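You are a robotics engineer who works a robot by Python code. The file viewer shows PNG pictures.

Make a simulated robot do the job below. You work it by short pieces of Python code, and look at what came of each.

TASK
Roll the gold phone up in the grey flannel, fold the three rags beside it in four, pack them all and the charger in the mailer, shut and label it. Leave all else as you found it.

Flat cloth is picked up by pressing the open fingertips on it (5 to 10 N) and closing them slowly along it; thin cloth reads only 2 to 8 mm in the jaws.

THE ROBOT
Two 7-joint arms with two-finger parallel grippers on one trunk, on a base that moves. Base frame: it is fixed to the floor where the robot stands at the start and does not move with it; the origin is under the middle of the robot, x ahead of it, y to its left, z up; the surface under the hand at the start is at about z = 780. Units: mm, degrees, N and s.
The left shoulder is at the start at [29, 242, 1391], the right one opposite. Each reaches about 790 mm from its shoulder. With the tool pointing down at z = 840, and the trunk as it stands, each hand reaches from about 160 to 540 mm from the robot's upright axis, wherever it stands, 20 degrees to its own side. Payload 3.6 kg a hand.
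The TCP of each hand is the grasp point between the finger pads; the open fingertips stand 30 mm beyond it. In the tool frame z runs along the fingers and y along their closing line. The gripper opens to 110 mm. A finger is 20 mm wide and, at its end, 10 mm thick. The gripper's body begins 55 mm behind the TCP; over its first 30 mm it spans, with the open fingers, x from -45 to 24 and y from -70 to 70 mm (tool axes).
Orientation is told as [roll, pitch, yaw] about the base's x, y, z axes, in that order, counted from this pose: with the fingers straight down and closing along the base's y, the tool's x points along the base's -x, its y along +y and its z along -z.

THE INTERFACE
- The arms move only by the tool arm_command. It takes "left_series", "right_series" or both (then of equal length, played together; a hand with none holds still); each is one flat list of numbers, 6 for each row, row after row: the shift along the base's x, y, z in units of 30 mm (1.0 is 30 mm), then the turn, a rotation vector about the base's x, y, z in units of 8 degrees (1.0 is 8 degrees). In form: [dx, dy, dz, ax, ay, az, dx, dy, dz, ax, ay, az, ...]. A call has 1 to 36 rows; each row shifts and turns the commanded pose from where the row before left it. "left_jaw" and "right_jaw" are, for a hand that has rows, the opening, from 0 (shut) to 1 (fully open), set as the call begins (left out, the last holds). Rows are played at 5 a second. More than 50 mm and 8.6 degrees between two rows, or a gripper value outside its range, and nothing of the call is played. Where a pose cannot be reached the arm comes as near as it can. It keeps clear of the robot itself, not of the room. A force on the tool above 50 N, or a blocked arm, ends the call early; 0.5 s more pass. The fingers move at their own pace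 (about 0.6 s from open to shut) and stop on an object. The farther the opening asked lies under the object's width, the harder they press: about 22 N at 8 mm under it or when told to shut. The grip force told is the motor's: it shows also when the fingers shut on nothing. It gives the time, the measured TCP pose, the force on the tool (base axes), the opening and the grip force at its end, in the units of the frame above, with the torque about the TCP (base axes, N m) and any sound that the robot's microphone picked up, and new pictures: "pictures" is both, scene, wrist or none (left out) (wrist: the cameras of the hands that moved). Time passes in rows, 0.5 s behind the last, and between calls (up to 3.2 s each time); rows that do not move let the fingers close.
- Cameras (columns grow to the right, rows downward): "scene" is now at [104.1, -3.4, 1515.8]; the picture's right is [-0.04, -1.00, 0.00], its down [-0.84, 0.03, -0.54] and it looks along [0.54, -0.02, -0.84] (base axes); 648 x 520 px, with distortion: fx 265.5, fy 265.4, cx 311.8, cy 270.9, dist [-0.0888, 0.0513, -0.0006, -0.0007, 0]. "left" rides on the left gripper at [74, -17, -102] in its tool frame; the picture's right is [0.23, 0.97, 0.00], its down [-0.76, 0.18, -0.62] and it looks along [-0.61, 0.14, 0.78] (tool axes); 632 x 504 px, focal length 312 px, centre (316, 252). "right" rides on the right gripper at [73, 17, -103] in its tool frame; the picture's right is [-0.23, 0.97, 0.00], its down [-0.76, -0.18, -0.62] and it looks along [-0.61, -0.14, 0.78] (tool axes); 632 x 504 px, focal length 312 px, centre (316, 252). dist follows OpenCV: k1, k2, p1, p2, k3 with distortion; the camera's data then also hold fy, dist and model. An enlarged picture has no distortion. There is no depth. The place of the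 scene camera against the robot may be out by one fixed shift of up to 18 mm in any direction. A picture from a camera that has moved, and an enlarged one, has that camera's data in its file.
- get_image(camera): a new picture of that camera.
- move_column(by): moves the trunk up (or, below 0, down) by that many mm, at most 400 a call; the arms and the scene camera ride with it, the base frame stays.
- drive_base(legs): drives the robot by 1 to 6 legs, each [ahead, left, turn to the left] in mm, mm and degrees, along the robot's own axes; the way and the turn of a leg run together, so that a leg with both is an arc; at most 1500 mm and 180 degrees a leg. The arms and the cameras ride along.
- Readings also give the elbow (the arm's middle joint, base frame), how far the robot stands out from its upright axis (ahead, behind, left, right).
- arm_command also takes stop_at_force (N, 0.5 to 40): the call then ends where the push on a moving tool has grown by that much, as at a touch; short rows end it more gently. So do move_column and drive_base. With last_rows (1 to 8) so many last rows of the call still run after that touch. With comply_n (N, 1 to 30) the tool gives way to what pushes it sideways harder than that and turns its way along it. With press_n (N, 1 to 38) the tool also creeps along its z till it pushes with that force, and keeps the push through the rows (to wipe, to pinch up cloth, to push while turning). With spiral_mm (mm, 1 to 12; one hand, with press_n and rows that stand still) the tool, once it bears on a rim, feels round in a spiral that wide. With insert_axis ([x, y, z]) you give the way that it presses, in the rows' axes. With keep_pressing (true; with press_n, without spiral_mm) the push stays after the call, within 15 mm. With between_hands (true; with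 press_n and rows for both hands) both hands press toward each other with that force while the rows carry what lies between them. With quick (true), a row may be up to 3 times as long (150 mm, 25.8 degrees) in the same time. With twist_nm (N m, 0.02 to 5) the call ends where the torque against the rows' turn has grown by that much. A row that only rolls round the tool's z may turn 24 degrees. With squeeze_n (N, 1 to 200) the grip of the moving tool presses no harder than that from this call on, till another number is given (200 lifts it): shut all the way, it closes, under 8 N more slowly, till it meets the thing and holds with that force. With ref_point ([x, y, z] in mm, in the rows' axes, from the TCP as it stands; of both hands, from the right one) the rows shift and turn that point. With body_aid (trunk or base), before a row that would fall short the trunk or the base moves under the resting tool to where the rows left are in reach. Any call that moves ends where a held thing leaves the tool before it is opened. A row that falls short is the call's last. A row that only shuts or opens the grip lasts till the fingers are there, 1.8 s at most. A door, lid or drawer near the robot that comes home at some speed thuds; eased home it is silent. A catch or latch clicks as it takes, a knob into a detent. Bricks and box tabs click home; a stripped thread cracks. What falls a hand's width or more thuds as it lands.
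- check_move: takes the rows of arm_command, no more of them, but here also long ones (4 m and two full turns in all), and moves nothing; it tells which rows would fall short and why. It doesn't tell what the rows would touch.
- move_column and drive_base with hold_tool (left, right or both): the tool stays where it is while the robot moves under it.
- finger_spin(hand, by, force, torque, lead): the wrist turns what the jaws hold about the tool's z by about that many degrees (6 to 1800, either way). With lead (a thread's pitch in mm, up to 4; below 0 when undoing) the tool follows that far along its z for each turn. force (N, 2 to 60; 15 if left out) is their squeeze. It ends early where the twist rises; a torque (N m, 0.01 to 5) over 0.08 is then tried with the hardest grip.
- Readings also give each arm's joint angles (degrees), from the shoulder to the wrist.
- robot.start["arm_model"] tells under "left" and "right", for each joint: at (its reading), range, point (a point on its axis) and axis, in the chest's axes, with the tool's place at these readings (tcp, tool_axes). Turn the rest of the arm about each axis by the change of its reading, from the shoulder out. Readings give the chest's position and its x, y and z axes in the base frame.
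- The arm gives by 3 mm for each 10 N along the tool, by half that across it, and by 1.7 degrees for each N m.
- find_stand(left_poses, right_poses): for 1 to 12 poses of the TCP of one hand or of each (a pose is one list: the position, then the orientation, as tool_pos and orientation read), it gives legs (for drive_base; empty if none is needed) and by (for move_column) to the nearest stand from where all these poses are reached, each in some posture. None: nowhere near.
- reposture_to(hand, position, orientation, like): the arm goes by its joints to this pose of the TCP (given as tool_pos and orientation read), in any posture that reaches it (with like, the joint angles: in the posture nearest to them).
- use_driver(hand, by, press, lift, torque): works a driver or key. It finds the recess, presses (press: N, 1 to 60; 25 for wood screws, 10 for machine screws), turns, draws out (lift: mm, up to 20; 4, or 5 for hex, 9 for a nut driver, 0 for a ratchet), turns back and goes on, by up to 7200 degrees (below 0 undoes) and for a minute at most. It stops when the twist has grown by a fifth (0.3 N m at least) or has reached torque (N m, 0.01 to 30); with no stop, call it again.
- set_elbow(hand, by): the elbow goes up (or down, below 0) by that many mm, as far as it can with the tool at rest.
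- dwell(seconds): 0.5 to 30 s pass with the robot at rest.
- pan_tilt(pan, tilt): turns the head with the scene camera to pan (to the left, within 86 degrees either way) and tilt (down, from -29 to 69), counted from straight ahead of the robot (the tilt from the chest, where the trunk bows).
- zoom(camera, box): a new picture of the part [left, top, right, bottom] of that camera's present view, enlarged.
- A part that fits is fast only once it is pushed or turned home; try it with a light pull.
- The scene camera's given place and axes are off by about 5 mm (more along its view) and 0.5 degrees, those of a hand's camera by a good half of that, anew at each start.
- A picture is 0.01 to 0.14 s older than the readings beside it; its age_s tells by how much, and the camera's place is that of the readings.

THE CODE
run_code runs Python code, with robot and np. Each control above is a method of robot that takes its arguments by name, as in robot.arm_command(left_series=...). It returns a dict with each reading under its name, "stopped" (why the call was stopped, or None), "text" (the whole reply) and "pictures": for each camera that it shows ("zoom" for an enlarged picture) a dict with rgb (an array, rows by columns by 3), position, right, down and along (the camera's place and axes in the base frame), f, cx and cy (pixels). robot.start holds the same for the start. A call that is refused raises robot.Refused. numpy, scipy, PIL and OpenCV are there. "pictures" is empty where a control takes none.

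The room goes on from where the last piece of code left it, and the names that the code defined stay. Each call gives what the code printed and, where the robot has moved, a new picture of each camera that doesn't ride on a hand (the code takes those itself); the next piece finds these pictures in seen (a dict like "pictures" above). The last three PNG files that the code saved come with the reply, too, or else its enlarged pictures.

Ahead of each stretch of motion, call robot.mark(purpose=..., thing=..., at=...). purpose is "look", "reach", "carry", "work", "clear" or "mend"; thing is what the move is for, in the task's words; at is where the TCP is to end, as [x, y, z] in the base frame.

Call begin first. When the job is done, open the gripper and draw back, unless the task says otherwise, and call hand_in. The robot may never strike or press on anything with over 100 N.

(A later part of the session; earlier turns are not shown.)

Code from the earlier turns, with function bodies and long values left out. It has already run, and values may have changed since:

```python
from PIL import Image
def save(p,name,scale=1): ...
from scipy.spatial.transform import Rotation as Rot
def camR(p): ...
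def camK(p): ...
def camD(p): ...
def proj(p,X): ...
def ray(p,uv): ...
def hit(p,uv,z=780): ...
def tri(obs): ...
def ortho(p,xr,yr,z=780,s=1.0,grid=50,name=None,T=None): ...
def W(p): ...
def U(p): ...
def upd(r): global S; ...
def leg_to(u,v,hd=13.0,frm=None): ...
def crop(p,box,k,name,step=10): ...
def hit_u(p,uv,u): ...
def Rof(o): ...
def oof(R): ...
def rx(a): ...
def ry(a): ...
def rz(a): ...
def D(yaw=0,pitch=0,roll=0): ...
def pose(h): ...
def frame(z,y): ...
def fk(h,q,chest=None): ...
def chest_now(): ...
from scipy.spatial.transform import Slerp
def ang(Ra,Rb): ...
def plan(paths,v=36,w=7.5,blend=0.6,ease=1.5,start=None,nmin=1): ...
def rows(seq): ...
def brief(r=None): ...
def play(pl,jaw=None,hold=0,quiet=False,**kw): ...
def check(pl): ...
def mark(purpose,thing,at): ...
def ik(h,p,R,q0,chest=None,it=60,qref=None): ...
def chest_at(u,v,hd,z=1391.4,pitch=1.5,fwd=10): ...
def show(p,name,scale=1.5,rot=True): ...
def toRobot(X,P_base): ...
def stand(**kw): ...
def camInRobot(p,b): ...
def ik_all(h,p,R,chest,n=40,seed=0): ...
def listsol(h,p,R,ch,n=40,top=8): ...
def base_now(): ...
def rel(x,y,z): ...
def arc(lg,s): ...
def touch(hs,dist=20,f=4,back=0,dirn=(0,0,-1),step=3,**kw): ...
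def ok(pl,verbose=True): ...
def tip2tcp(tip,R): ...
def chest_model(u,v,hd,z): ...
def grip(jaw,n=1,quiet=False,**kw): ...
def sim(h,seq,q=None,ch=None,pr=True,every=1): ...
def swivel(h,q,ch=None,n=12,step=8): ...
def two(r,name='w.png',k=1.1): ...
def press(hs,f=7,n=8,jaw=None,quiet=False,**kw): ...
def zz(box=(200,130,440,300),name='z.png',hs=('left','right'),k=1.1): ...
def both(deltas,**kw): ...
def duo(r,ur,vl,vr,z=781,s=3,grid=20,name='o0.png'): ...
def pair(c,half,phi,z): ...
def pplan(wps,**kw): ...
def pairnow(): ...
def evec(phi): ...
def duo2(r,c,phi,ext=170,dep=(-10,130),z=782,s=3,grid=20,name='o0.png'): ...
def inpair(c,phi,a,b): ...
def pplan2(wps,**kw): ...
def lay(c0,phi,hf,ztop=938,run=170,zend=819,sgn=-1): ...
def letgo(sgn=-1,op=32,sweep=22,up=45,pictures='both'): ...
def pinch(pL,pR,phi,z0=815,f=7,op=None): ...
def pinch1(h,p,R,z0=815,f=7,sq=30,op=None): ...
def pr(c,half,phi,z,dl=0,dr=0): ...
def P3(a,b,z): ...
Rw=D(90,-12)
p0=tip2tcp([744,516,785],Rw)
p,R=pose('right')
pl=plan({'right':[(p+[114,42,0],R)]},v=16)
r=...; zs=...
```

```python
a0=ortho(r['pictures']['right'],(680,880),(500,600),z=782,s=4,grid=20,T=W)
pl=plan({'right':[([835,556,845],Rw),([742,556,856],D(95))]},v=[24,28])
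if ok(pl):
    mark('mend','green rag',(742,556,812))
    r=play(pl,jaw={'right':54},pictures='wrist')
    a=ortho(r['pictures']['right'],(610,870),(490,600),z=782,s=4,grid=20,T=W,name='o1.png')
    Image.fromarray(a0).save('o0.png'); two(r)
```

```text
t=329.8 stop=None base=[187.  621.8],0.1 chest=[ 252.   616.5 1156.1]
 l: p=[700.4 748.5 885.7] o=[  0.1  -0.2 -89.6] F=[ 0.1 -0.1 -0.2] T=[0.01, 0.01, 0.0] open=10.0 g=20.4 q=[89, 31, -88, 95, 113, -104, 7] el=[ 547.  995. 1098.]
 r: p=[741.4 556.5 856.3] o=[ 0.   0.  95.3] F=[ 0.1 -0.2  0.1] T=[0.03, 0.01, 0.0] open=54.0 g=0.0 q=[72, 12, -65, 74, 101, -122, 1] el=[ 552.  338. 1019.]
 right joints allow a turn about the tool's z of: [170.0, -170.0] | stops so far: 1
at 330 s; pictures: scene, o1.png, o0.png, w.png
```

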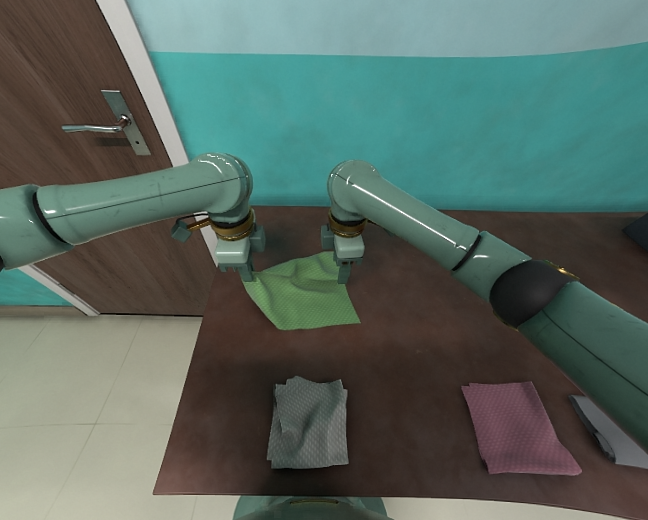

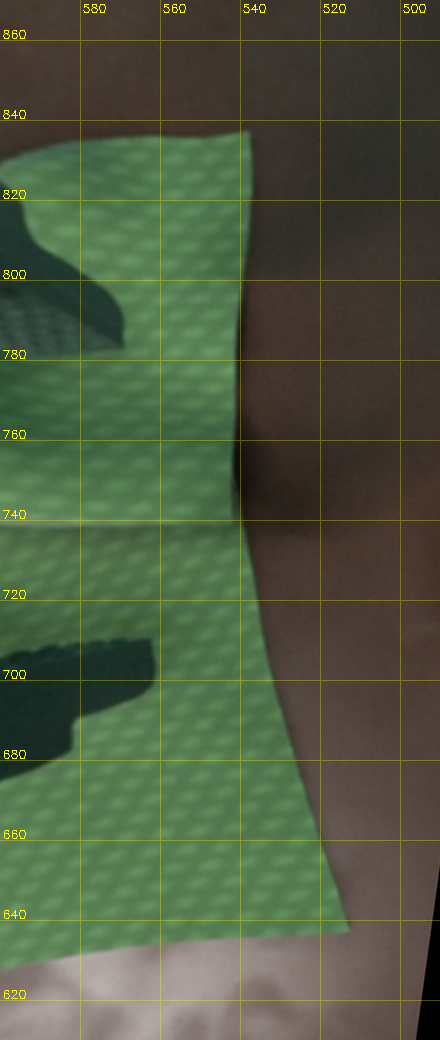

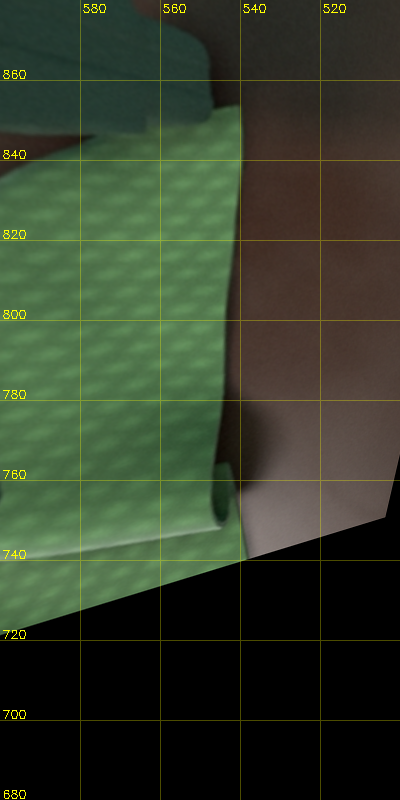

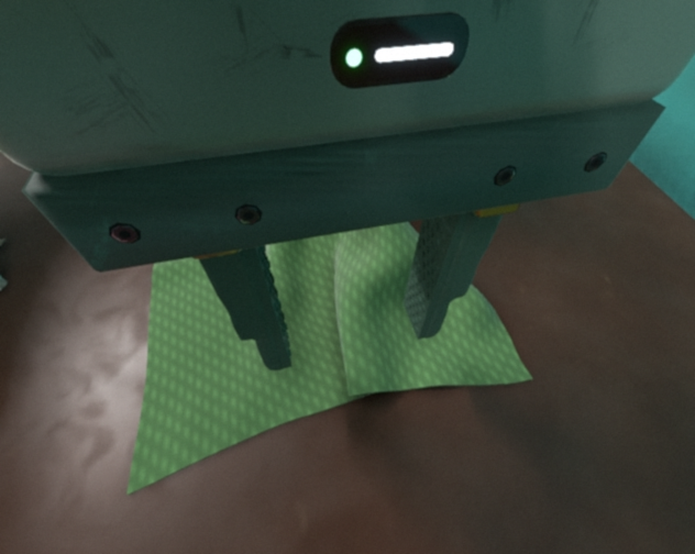

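```python
R=D(98)
pl=plan({'right':[([738,552,815],R)]},v=22)
if ok(pl):
    play(pl,jaw={'right':66},quiet=True); press(['right'],6,4,quiet=True)
    r=press(['right'],6,3,jaw=110,pictures='wrist')
    ortho(r['pictures']['right'],(590,890),(490,600),z=782,s=3,grid=20,T=W,name='o1.png'); two(r)
    zs=robot.zoom(camera='scene',box=[230,225,380,345])['pictures']['zoom']
    ortho(zs,(580,900),(460,780),z=782,s=3,grid=20,T=W,name='o0.png')
```

```text
t=333.2 stop=None base=[187.  621.8],0.1 chest=[ 251.7  616.7 1156.2]
 l: p=[700.1 748.6 885.8] o=[  0.1  -0.2 -89.6] F=[ 0.1 -0.  -0.1] T=[0.0, 0.01, 0.0] open=10.0 g=21.0 q=[89, 31, -88, 95, 113, -104, 7] el=[ 547.  995. 1098.]
 r: p=[737.6 552.9 812.2] o=[-0.3 -0.1 97.9] F=[0.8 0.6 6. ] T=[0.05, 0.11, 0.0] open=109.5 g=0.2 q=[68, 12, -65, 72, 93, -116, -7] el=[540. 339. 996.]
 left_mean force: [0.24, -0.01, -0.13] | right_mean force: [0.53, 0.69, 5.98] | right joints allow a turn about the tool's z of: [180.0, -160.0] | stops so far: 1
at 333 s; pictures: scene, o1.png, w.png, o0.png
```

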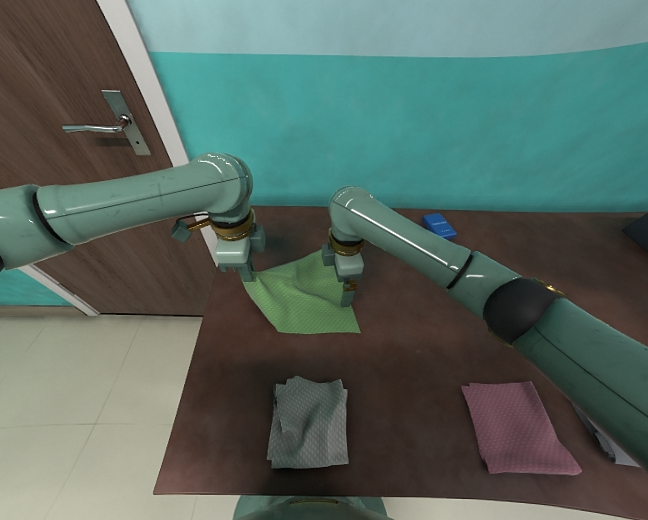

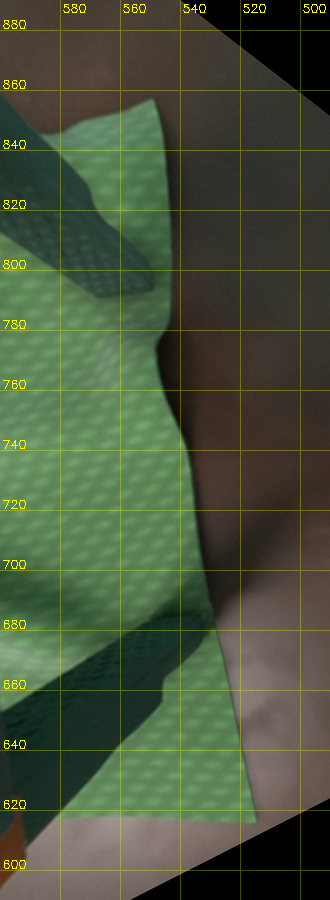

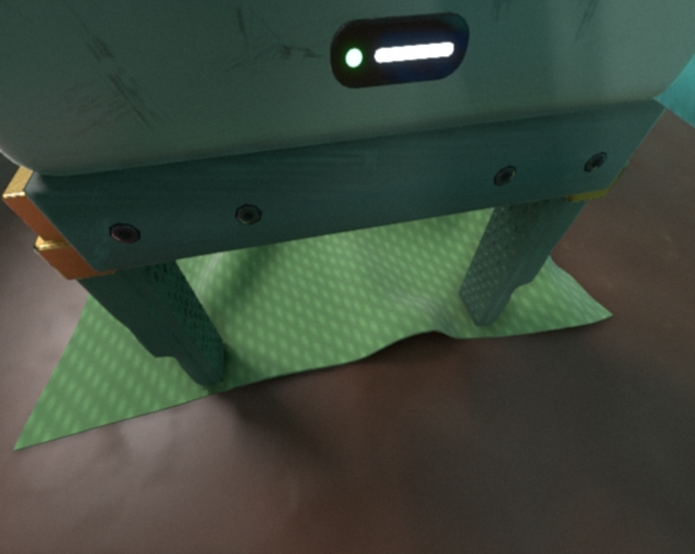

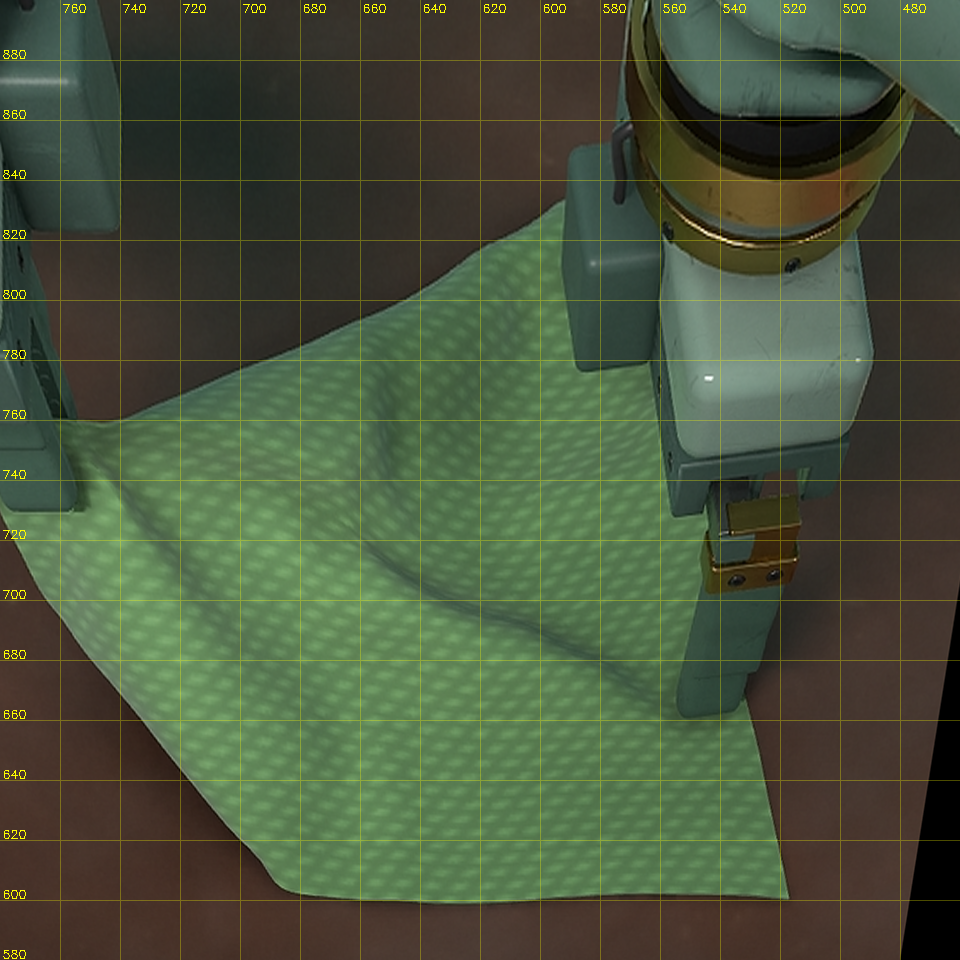

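```python
R=D(98)
pl=plan({'right':[([739,552,826],R)]},v=14)
play(pl,quiet=True)
pl=plan({'right':[([739,552,828],R),([739,552,815],R)]},v=[1,10],blend=0.2,nmin=5)
play(pl,jaw={'right':40},quiet=True); press(['right'],7,4,quiet=True)
r=press(['right'],7,2,jaw=0,squeeze_n=22,pictures='wrist')
two(r); print(pairnow())
```

```text
t=342.8 stop=None base=[187.  621.8],0.1 chest=[ 251.6  616.7 1156.1]
 l: p=[699.8 748.7 885.7] o=[  0.1  -0.2 -89.6] F=[ 0.3 -0.1 -0.1] T=[0.01, 0.04, -0.01] open=10.0 g=20.6 q=[89, 31, -88, 95, 113, -104, 7] el=[ 547.  995. 1098.]
 r: p=[739.1 553.  812.3] o=[-0.4 -0.1 98.1] F=[1.1 1.  7.2] T=[0.03, 0.0, 0.02] open=3.7 g=4.2 q=[68, 11, -65, 72, 93, -116, -8] el=[540. 340. 996.]
 left_mean force: [0.17, 0.0, -0.09] | right_mean force: [0.98, 1.14, 7.22] | right joints allow a turn about the tool's z of: [180.0, -160.0] | stops so far: 1
(array([719.5, 650.8, 849. ]), np.float64(99.7804214262497), np.float64(11.356037798781095))
at 343 s; pictures: scene, w.png
```

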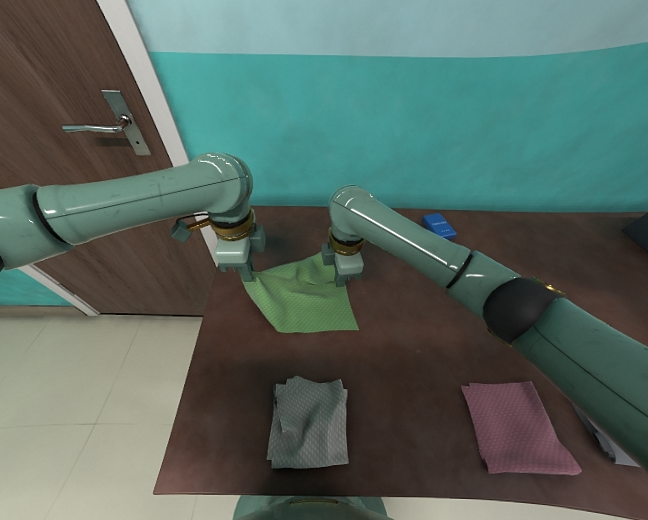

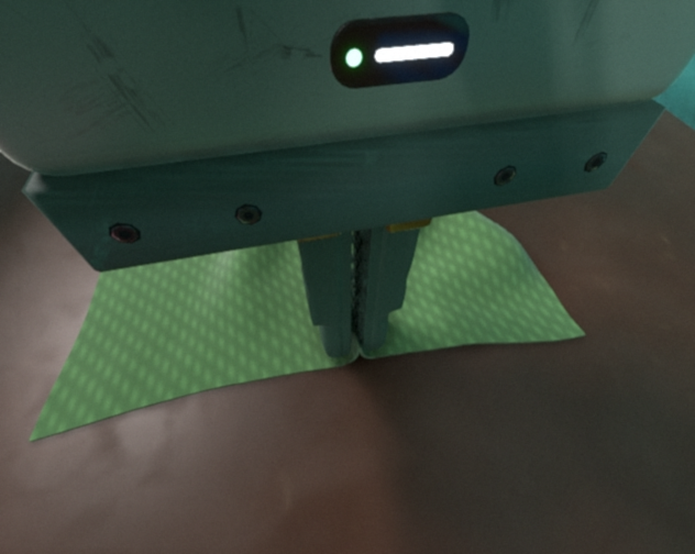

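```python
grip({'right':0},n=2,quiet=True)
pl=plan({'left':[([697,755,900],D(-84)),([692,752,942],D(-78))],'right':[([739,548,880],D(100)),([738,534,942],D(102))]},v=22)
if ok(pl):
    mark('work','green rag',(738,534,942))
    r=play(pl,jaw={'left':0,'right':0},pictures='wrist'); two(r); print(pairnow())
    z=robot.zoom(camera='scene',box=[200,200,400,350]); Image.fromarray(z['pictures']['zoom']['rgb'].astype(np.uint8)).resize((1100,880)).save('z2.png')
```

```text
t=346.1 stop=None base=[187.  621.8],0.1 chest=[ 251.6  616.7 1156.1]
 l: p=[691.9 752.6 942.3] o=[  0.    0.1 -78. ] F=[ 0.2 -0.  -0.1] T=[0.0, 0.02, 0.0] open=10.0 g=20.3 q=[98, 33, -90, 99, 122, -108, 22] el=[ 548. 1003. 1140.]
 r: p=[737.5 533.3 939.2] o=[  0.4  -0.3 101.7] F=[ 0.3 -0.2 -0.3] T=[0.03, 0.04, -0.01] open=3.0 g=2.3 q=[82, 17, -67, 81, 118, -131, 4] el=[ 566.  308. 1070.]
 left joints allow a turn about the tool's z of: [220.0, -180.0] | right joints allow a turn about the tool's z of: [210.0, -190.0] | stops so far: 1
(array([714.7, 643. , 940.8]), np.float64(112.01778876589199), np.float64(11.72334092568632))
at 347 s; pictures: scene, w.png, z2.png
```

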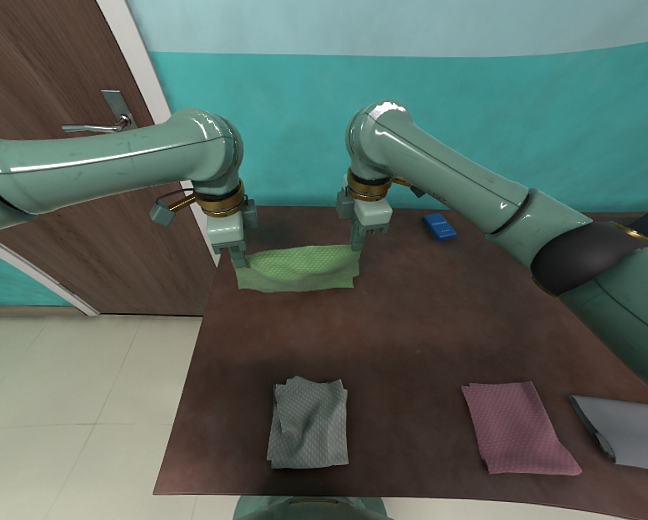

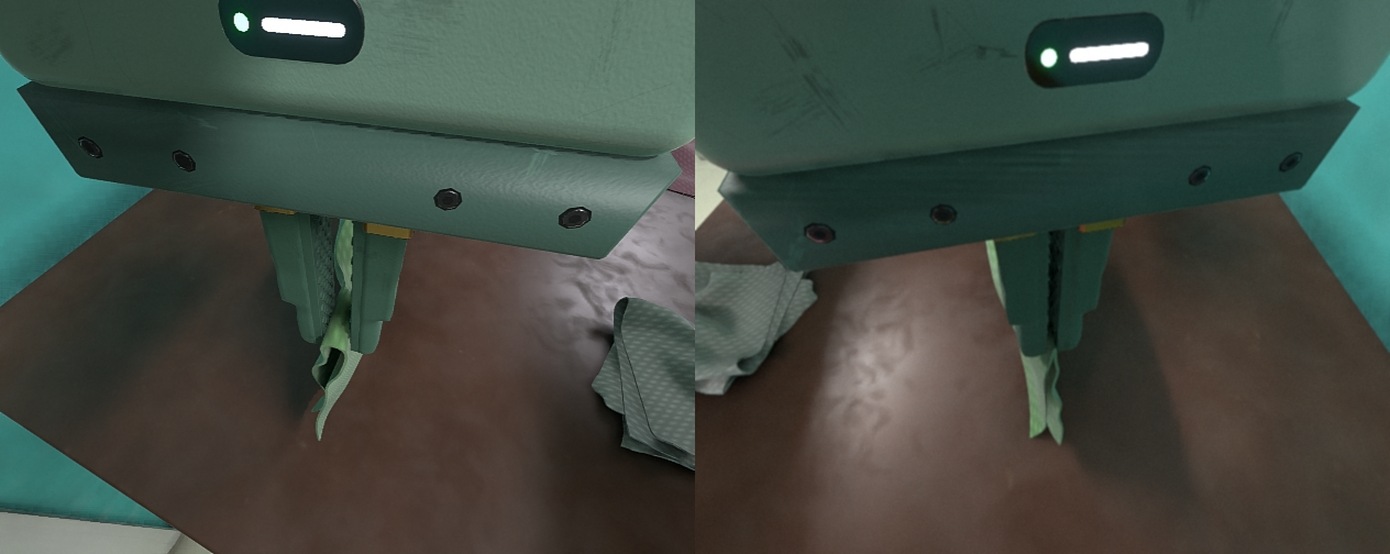

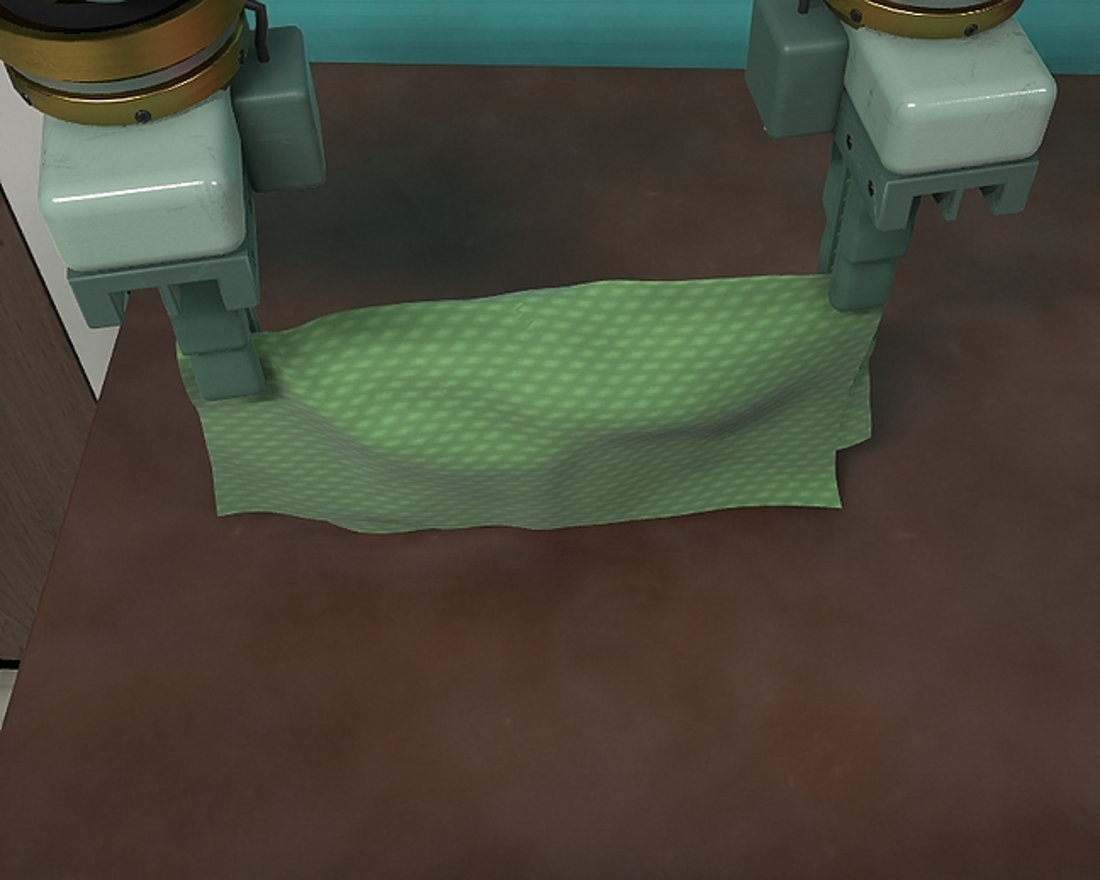

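```python
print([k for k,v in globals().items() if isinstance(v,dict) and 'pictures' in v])
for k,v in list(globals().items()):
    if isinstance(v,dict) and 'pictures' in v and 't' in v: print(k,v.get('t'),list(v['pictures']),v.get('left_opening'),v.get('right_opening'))
import glob,os; print(sorted(glob.glob('*.png')))
z1=robot.zoom(camera='scene',box=[255,368,365,478])['pictures']['zoom']['rgb']
z2=robot.zoom(camera='scene',box=[455,372,590,482])['pictures']['zoom']['rgb']
Image.fromarray(np.hstack([z1,z2]).astype(np.uint8)).resize((1555,624),Image.LANCZOS).save('z2.png')
```

```text
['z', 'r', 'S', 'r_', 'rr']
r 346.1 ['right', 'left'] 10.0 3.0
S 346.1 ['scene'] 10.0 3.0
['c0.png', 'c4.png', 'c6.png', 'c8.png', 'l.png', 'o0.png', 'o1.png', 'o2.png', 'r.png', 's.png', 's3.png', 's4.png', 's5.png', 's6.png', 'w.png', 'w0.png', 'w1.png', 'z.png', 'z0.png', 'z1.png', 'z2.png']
at 347 s; pictures: z2.png
```

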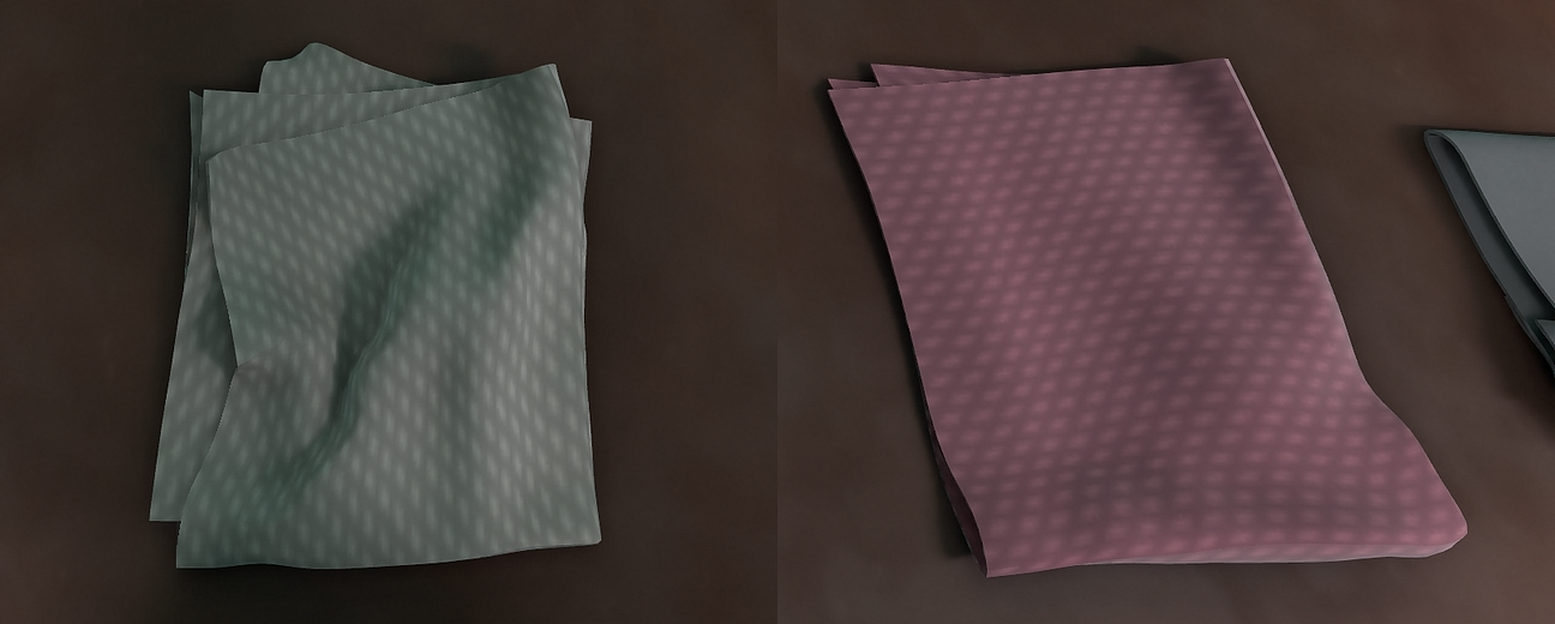

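```python
c,hf,ph=pairnow(); hf=113.5
c0=np.array([752,588.]); e=-evec(-38)[:2]
pl=pplan2([(c0,hf,-38,938),(c0+e*14,hf,-38,919),(c0+e*60,hf,-38,902),(c0+e*98,hf,-38,881),(c0+e*170,hf,-38,819)],v=20,blend=0.4)
print(ok(pl), len(pl['left']))
sim('left',pl['left'],every=4); sim('right',pl['right'],every=4);
```

```text
True 21
[698. 751. 942.] [  97.   32.  -90.   97.  122. -108.   19.] 0 el [ 550.  999. 1138.]
[768. 720. 939.] [  93.   19.  -83.   73.  120. -113.  -16.] 0 el [ 573.  933. 1120.]
[817. 682. 930.] [  92.    3.  -78.   46.  113. -113.  -50.] 0 el [ 581.  849. 1114.]
[764. 723. 894.] [  86.   19.  -80.   73.  112. -111.  -39.] 0 el [ 566.  935. 1085.]
[714. 762. 848.] [  80.   30.  -81.   89.  106. -106.  -36.] 0 el [ 538.  990. 1057.]
[688. 782. 819.] [  75.   35.  -82.   95.  102. -103.  -36.] 0 el [ 519. 1014. 1042.]
[735. 530. 939.] [  82.   18.  -67.   82.  118. -131.    7.] 0 el [ 565.  303. 1070.]
[704. 503. 939.] [  84.   27.  -73.   94.  121. -126.   35.] 0 el [ 554.  260. 1082.]
[677. 502. 930.] [  86.   30.  -77.  101.  120. -120.   58.] 0 el [ 549.  245. 1088.]
[624. 544. 894.] [  82.   26.  -82.  109.  114. -117.   68.] 0 el [ 551.  265. 1065.]
[574. 583. 848.] [  76.   20.  -86.  112.  105. -115.   76.] 0 el [ 548.  295. 1031.]
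[548. 603. 819.] [  72.   17.  -89.  111.  100. -113.   79.] 0 el [ 543.  314. 1009.]
at 347 s; pictures: scene
```

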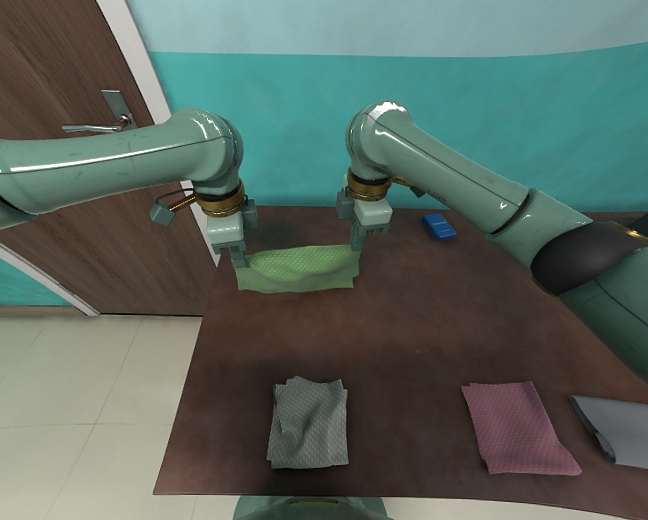

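```python
c0=np.array([762,580.]); hf=113.5
pl=pplan2([(c0,hf,-38,938),(c0+e*14,hf,-38,919),(c0+e*56,hf,-38,902),(c0+e*90,hf,-38,881),(c0+e*158,hf,-38,819)],v=20,blend=0.4)
if ok(pl):
    mark('work','green rag',pl['right'][-1][0])
    r=play(pl,jaw={'left':0,'right':0},pictures='wrist'); two(r)
    c,hf,ph=pairnow(); duo2(r,c,ph,ext=150,dep=(60,150),s=4,name='o1.png')
    zs=robot.zoom(camera='scene',box=[220,230,400,375])['pictures']['zoom']
    ortho(zs,(530,880),(460,830),z=782,s=3,grid=20,T=W,name='o0.png')
```

```text
t=351.2 stop=None base=[187.  621.8],0.1 chest=[ 251.7  616.6 1155.9]
 l: p=[707.3 766.2 818.8] o=[   0.1   -0.3 -128. ] F=[ 0.2 -0.1  0. ] T=[0.01, 0.02, 0.01] open=10.4 g=19.8 q=[76, 31, -81, 89, 102, -103, -38] el=[ 529.  994. 1041.]
 r: p=[567.8 588.7 818.9] o=[-0.1  0.2 52.4] F=[ 0.1 -0.3  0.5] T=[0.04, 0.02, 0.01] open=3.0 g=2.9 q=[71, 19, -87, 110, 100, -114, 75] el=[ 540.  301. 1007.]
 left joints allow a turn about the tool's z of: [130.0, -210.0] | right joints allow a turn about the tool's z of: [100.0, -250.0] | stops so far: 1
at 351 s; pictures: scene, w.png, o1.png, o0.png
```

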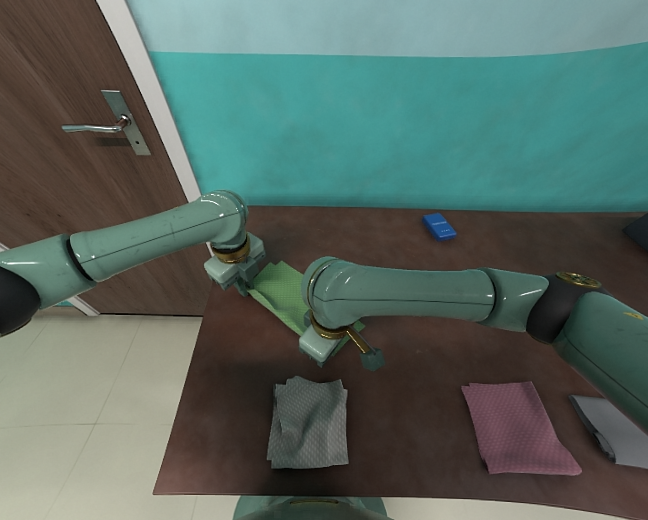

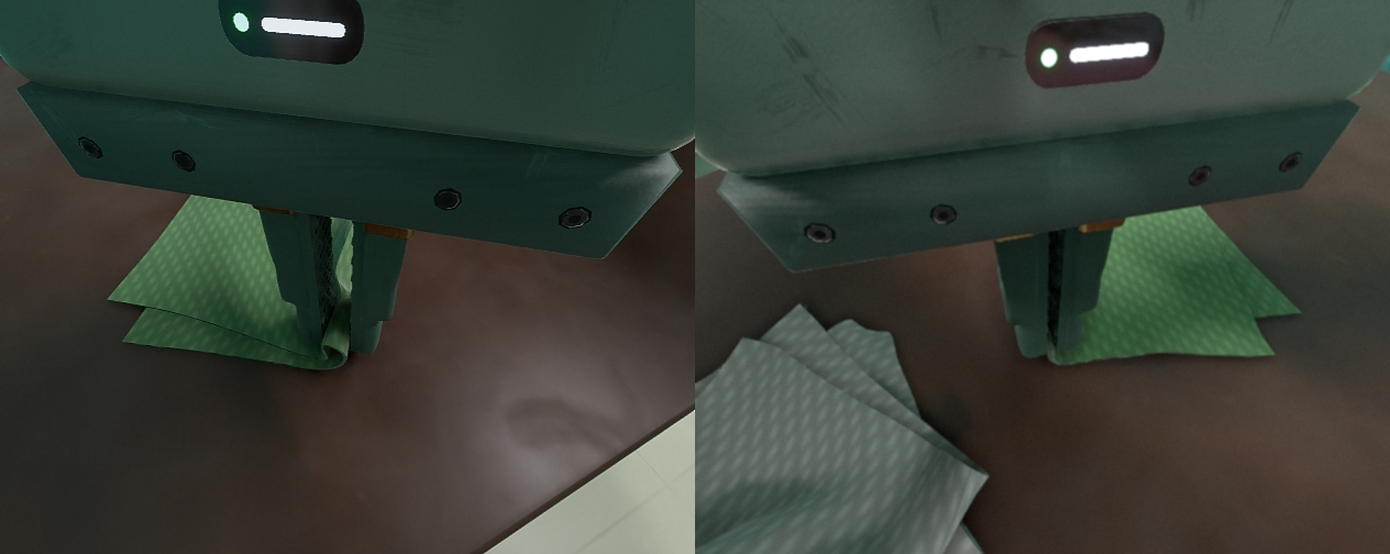

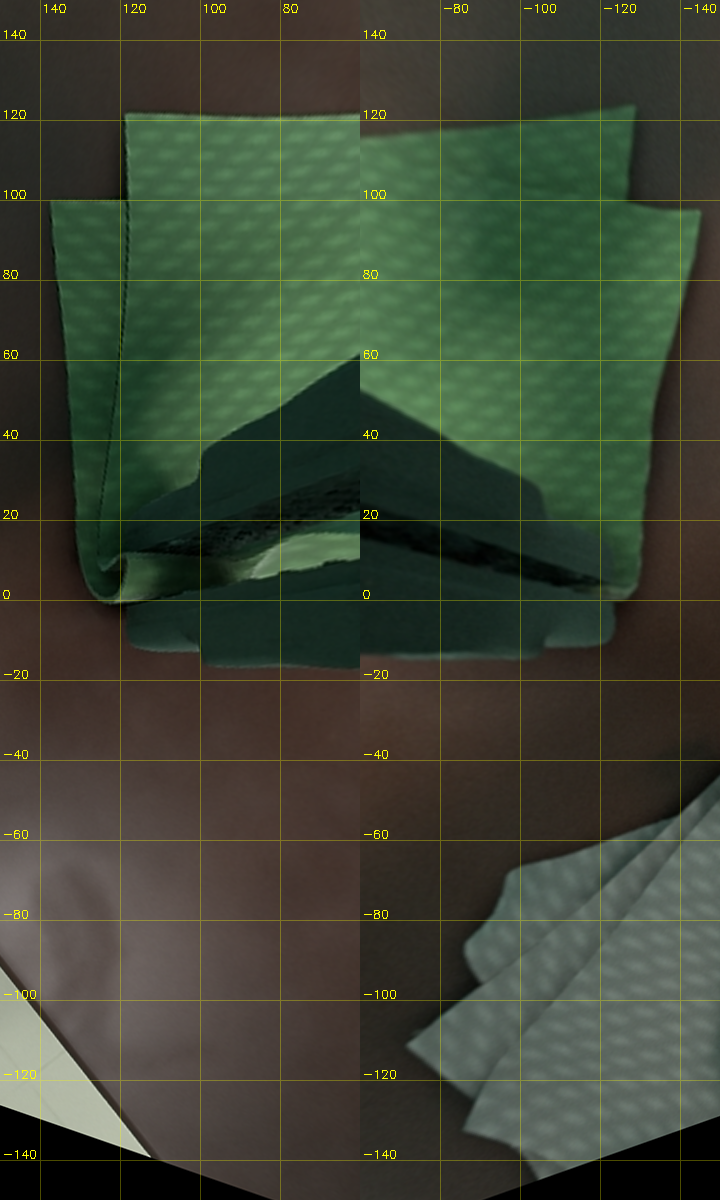

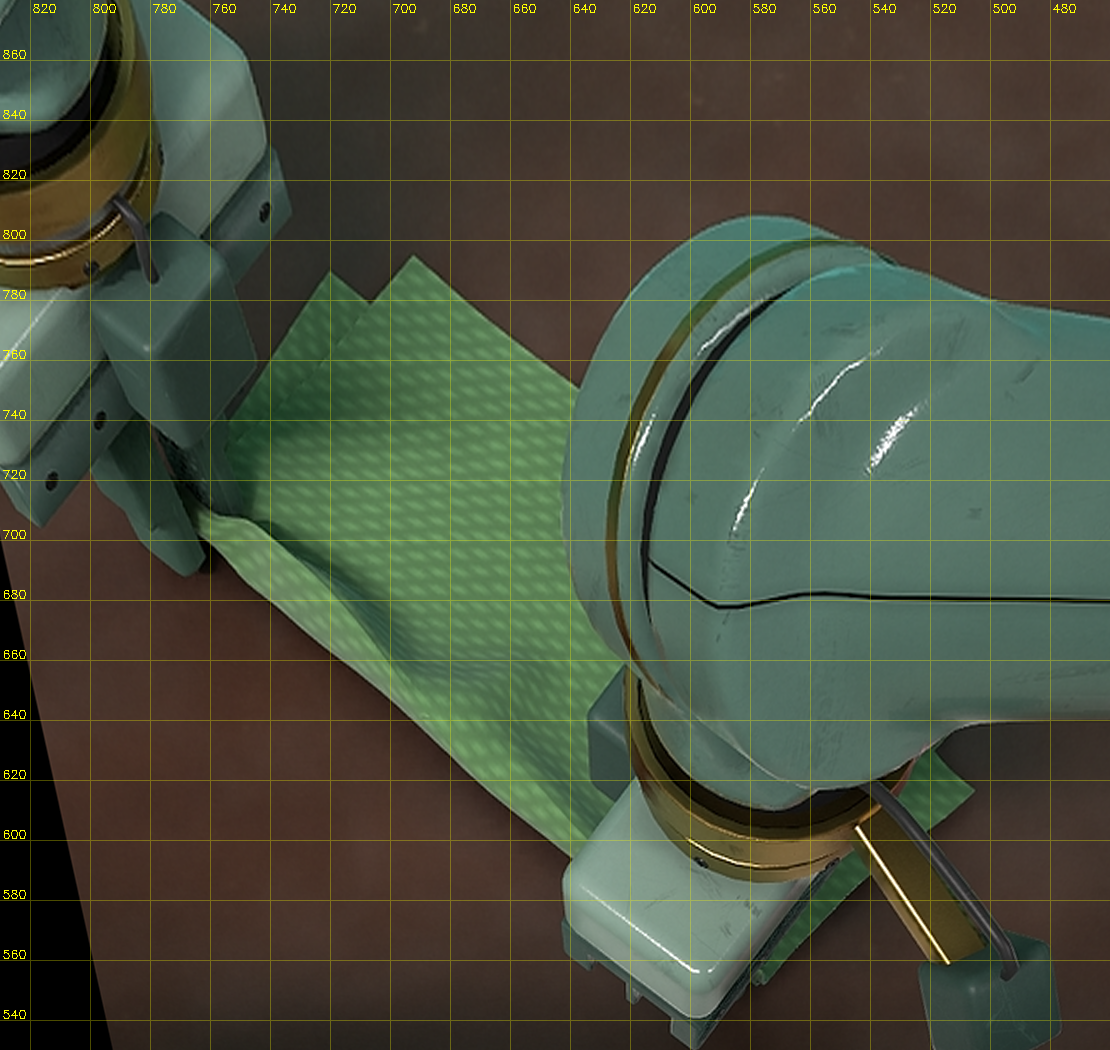

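```python
c,hf,ph=pairnow(); cS,phS=c.copy(),ph; e3=-evec(ph); l3=rz(ph)@[0,1,0]
pL,RL=pose('left')
grip({'left':52},n=2,quiet=True)
pl=plan({'left':[(pL-l3*5+[0,0,-4],RL)]},v=8); play(pl,quiet=True)
press(['left'],5,3,quiet=True)
p,R=pose('left')
pl=plan({'left':[(p+e3*40,R)]},v=10)
r=play(pl,press_n=5,pictures='wrist')
rr={'pictures':{'left':r['pictures']['left'],'right':robot.get_image(camera='right')['pictures']['right']}}
two(rr); duo2(rr,cS,phS,ext=150,dep=(60,150),s=4,name='o1.png')
```

```text
t=355.2 stop=None base=[187.  621.8],0.1 chest=[ 251.2  616.5 1156. ]
 l: p=[673.8 786.  809.5] o=[   0.6   -0.3 -128.1] F=[ 0.9 -1.2  5.2] T=[-0.08, -0.2, -0.01] open=52.2 g=1.0 q=[73, 37, -82, 99, 99, -102, -36] el=[ 510. 1025. 1036.]
 r: p=[567.2 587.6 819.5] o=[-0.1  0.2 52.4] F=[0.1 0.1 0.4] T=[-0.01, 0.02, 0.01] open=3.0 g=2.5 q=[71, 19, -87, 110, 100, -114, 75] el=[ 539.  300. 1007.]
 left joints allow a turn about the tool's z of: [140.0, -210.0] | stops so far: 1
at 355 s; pictures: scene, w.png, o1.png
```

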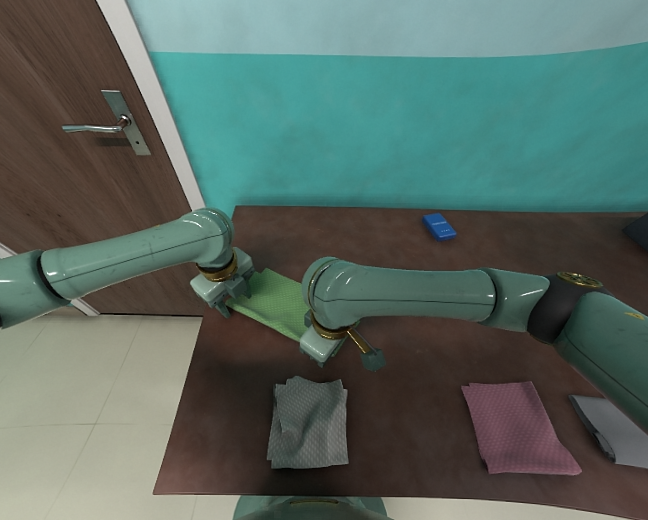

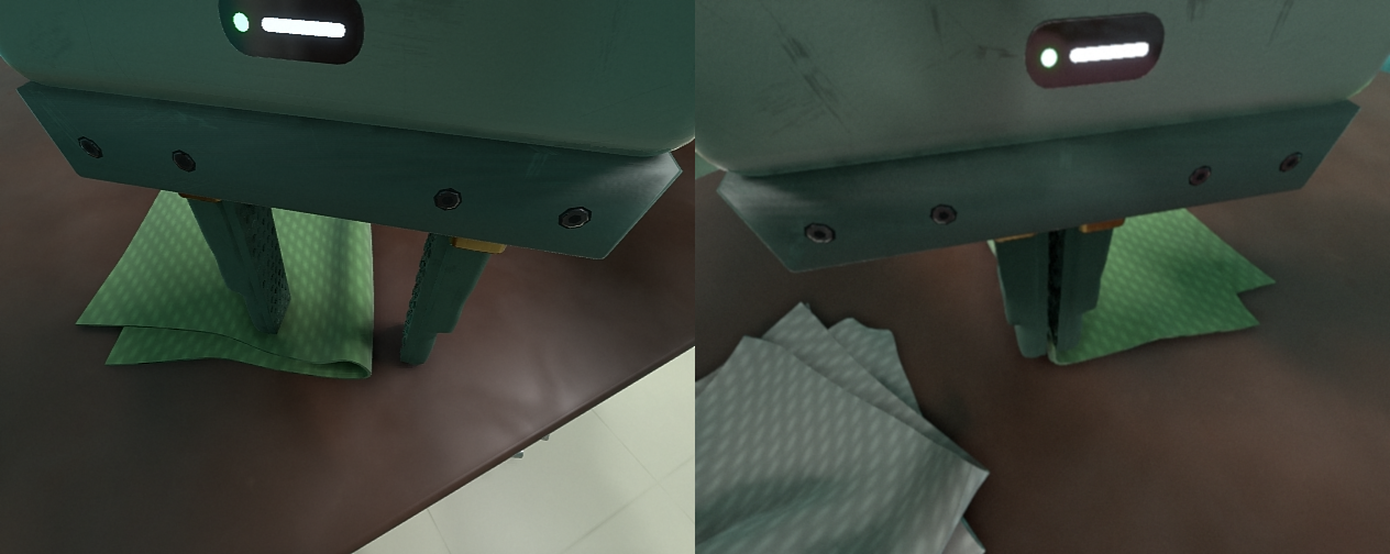

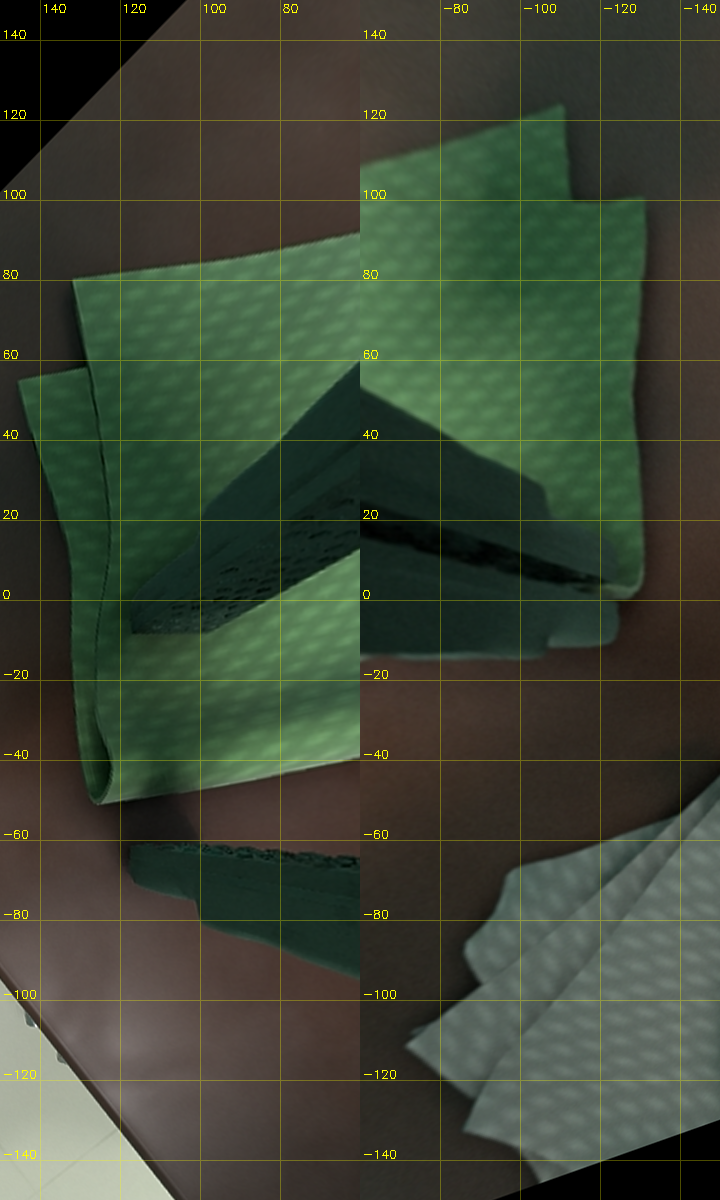

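```python
pL,RL=pose('left'); pR,RR=pose('right')
cm=np.array([cS[0],cS[1],0])+rz(phS)@[33,3,0]; ph2=60
(aL,RaL),(aR,RaR)=pair(cm,56,ph2,868)
print(cm,aL,aR)
mid=lambda A,B,t: Slerp([0,1],Rot.from_matrix([A,B]))(t).as_matrix()
pl=plan({'left':[(pL+[0,0,14],RL),(pL+[0,0,58],RL),((pL+aL)/2*[1,1,0]+[-12,8,872],mid(RL,RaL,.55)),(aL,RaL)],
         'right':[(pR+e3*20,RR),(pR+e3*23+[0,0,48],RR),((pR+aR)/2*[1,1,0]+[12,-22,872],mid(RR,RaR,.55)),(aR,RaR)]},v=[9,22,34,34])
print(ok(pl),len(pl['left']))
sim('left',pl['left'],every=4); sim('right',pl['right'],every=4);
```

```text
[665.3 659.4   0. ] [616.8 687.4 868. ] [713.8 631.4 868. ]
True 20
[674. 786. 812.] [  74.   37.  -82.   99.  100. -102.  -36.] 0 el [ 509. 1024. 1037.]
[673. 785. 861.] [  80.   39.  -82.  103.  108. -107.  -31.] 0 el [ 516. 1031. 1064.]
[652. 764. 870.] [  83.   37.  -86.  107.  109. -106.    4.] 0 el [ 525. 1025. 1078.]
[632. 738. 872.] [  87.   34.  -91.  110.  109. -103.   40.] 0 el [ 536. 1011. 1089.]
[620. 700. 869.] [  90.   28.  -95.  109.  109. -100.   74.] 0 el [ 554.  979. 1097.]
[617. 687. 868.] [ 91.  26. -97. 109. 109. -99.  85.] 0 el [ 559.  968. 1100.]
[565. 589. 820.] [  71.   19.  -87.  110.  100. -114.   75.] 0 el [ 539.  302. 1007.]
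[552. 601. 860.] [  77.   17.  -87.  114.  108. -117.   83.] 0 el [ 555.  313. 1036.]
[604. 594. 870.] [  76.   17.  -80.  106.  110. -122.   46.] 0 el [ 552.  312. 1030.]
[659. 593. 872.] [  73.   14.  -72.   93.  108. -126.    7.] 0 el [ 550.  328. 1019.]
[701. 622. 869.] [  72.    4.  -66.   77.  102. -128.  -32.] 0 el [ 551.  379. 1013.]
[714. 631. 868.] [  72.    1.  -64.   72.  100. -128.  -44.] 0 el [ 552.  396. 1015.]
at 355 s; pictures: scene
```

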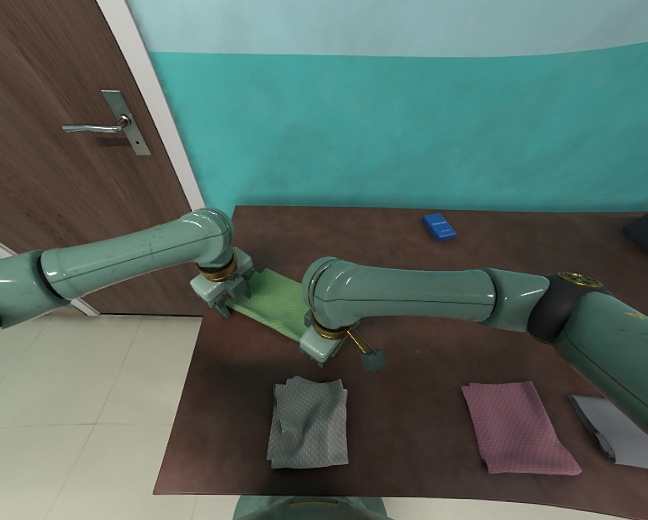

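```python
mark('clear','green rag',pR+e3*22+[0,0,75])
pl=plan({'left':[(pL+[0,0,10],RL)],'right':[(pR+e3*22,RR)]},v=9)
play(pl,jaw={'right':30},quiet=True)
r=upd(robot.move_column(by=70)); brief(r)
pL,RL=pose('left'); pR,RR=pose('right')
pl=plan({'left':[((pL+aL)/2*[1,1,0]+[-12,8,878],mid(RL,RaL,.55)),(aL,RaL)],
         'right':[((pR+aR)/2*[1,1,0]+[12,-22,880],mid(RR,RaR,.55)),(aR,RaR)]},v=34)
if ok(pl):
    mark('reach','green rag',aR-[0,0,56])
    r=play(pl,jaw={'left':50,'right':50},pictures='wrist'); two(r)
    c,hf,ph=pairnow(); duo2(r,c,ph,ext=170,dep=(0,100),s=3,name='o1.png')
```

```text
t=357.7 stop=None base=[187.  621.8],0.1 chest=[ 230.7  616.7 1225.2]
 l: p=[673.1 787.1 885.8] o=[   0.2   -0.2 -128. ] F=[-0.1 -0.2  0.1] T=[0.02, -0.04, 0.0] open=51.8 g=0.1 q=[72, 35, -83, 94, 101, -101, -39] el=[ 497. 1015. 1115.]
 r: p=[551.3 601.8 888.5] o=[-0.1  0.3 52.4] F=[-0.1  0.  -0.1] T=[-0.01, 0.0, -0.01] open=30.0 g=0.1 q=[85, 15, -105, 107, 101, -92, 71] el=[ 551.  323. 1155.]
 stops so far: 1
t=361.1 stop=None base=[187.  621.8],0.1 chest=[ 229.7  616.  1225.4]
 l: p=[616.7 687.7 869.3] o=[  0.3   0.  -30. ] F=[0.  0.1 0.1] T=[-0.01, 0.0, 0.0] open=48.8 g=0.1 q=[76, 23, -94, 98, 99, -97, 77] el=[ 526.  956. 1116.]
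 r: p=[713.  631.1 868.7] o=[  0.1   0.  149.8] F=[-0.1 -0.4  0. ] T=[0.06, -0.0, 0.0] open=50.0 g=0.1 q=[77, 0, -89, 58, 102, -96, -62] el=[ 543.  404. 1117.]
 left joints allow a turn about the tool's z of: [250.0, -100.0] | right joints allow a turn about the tool's z of: [240.0, -110.0] | stops so far: 1
at 361 s; pictures: scene, w.png, o1.png
```

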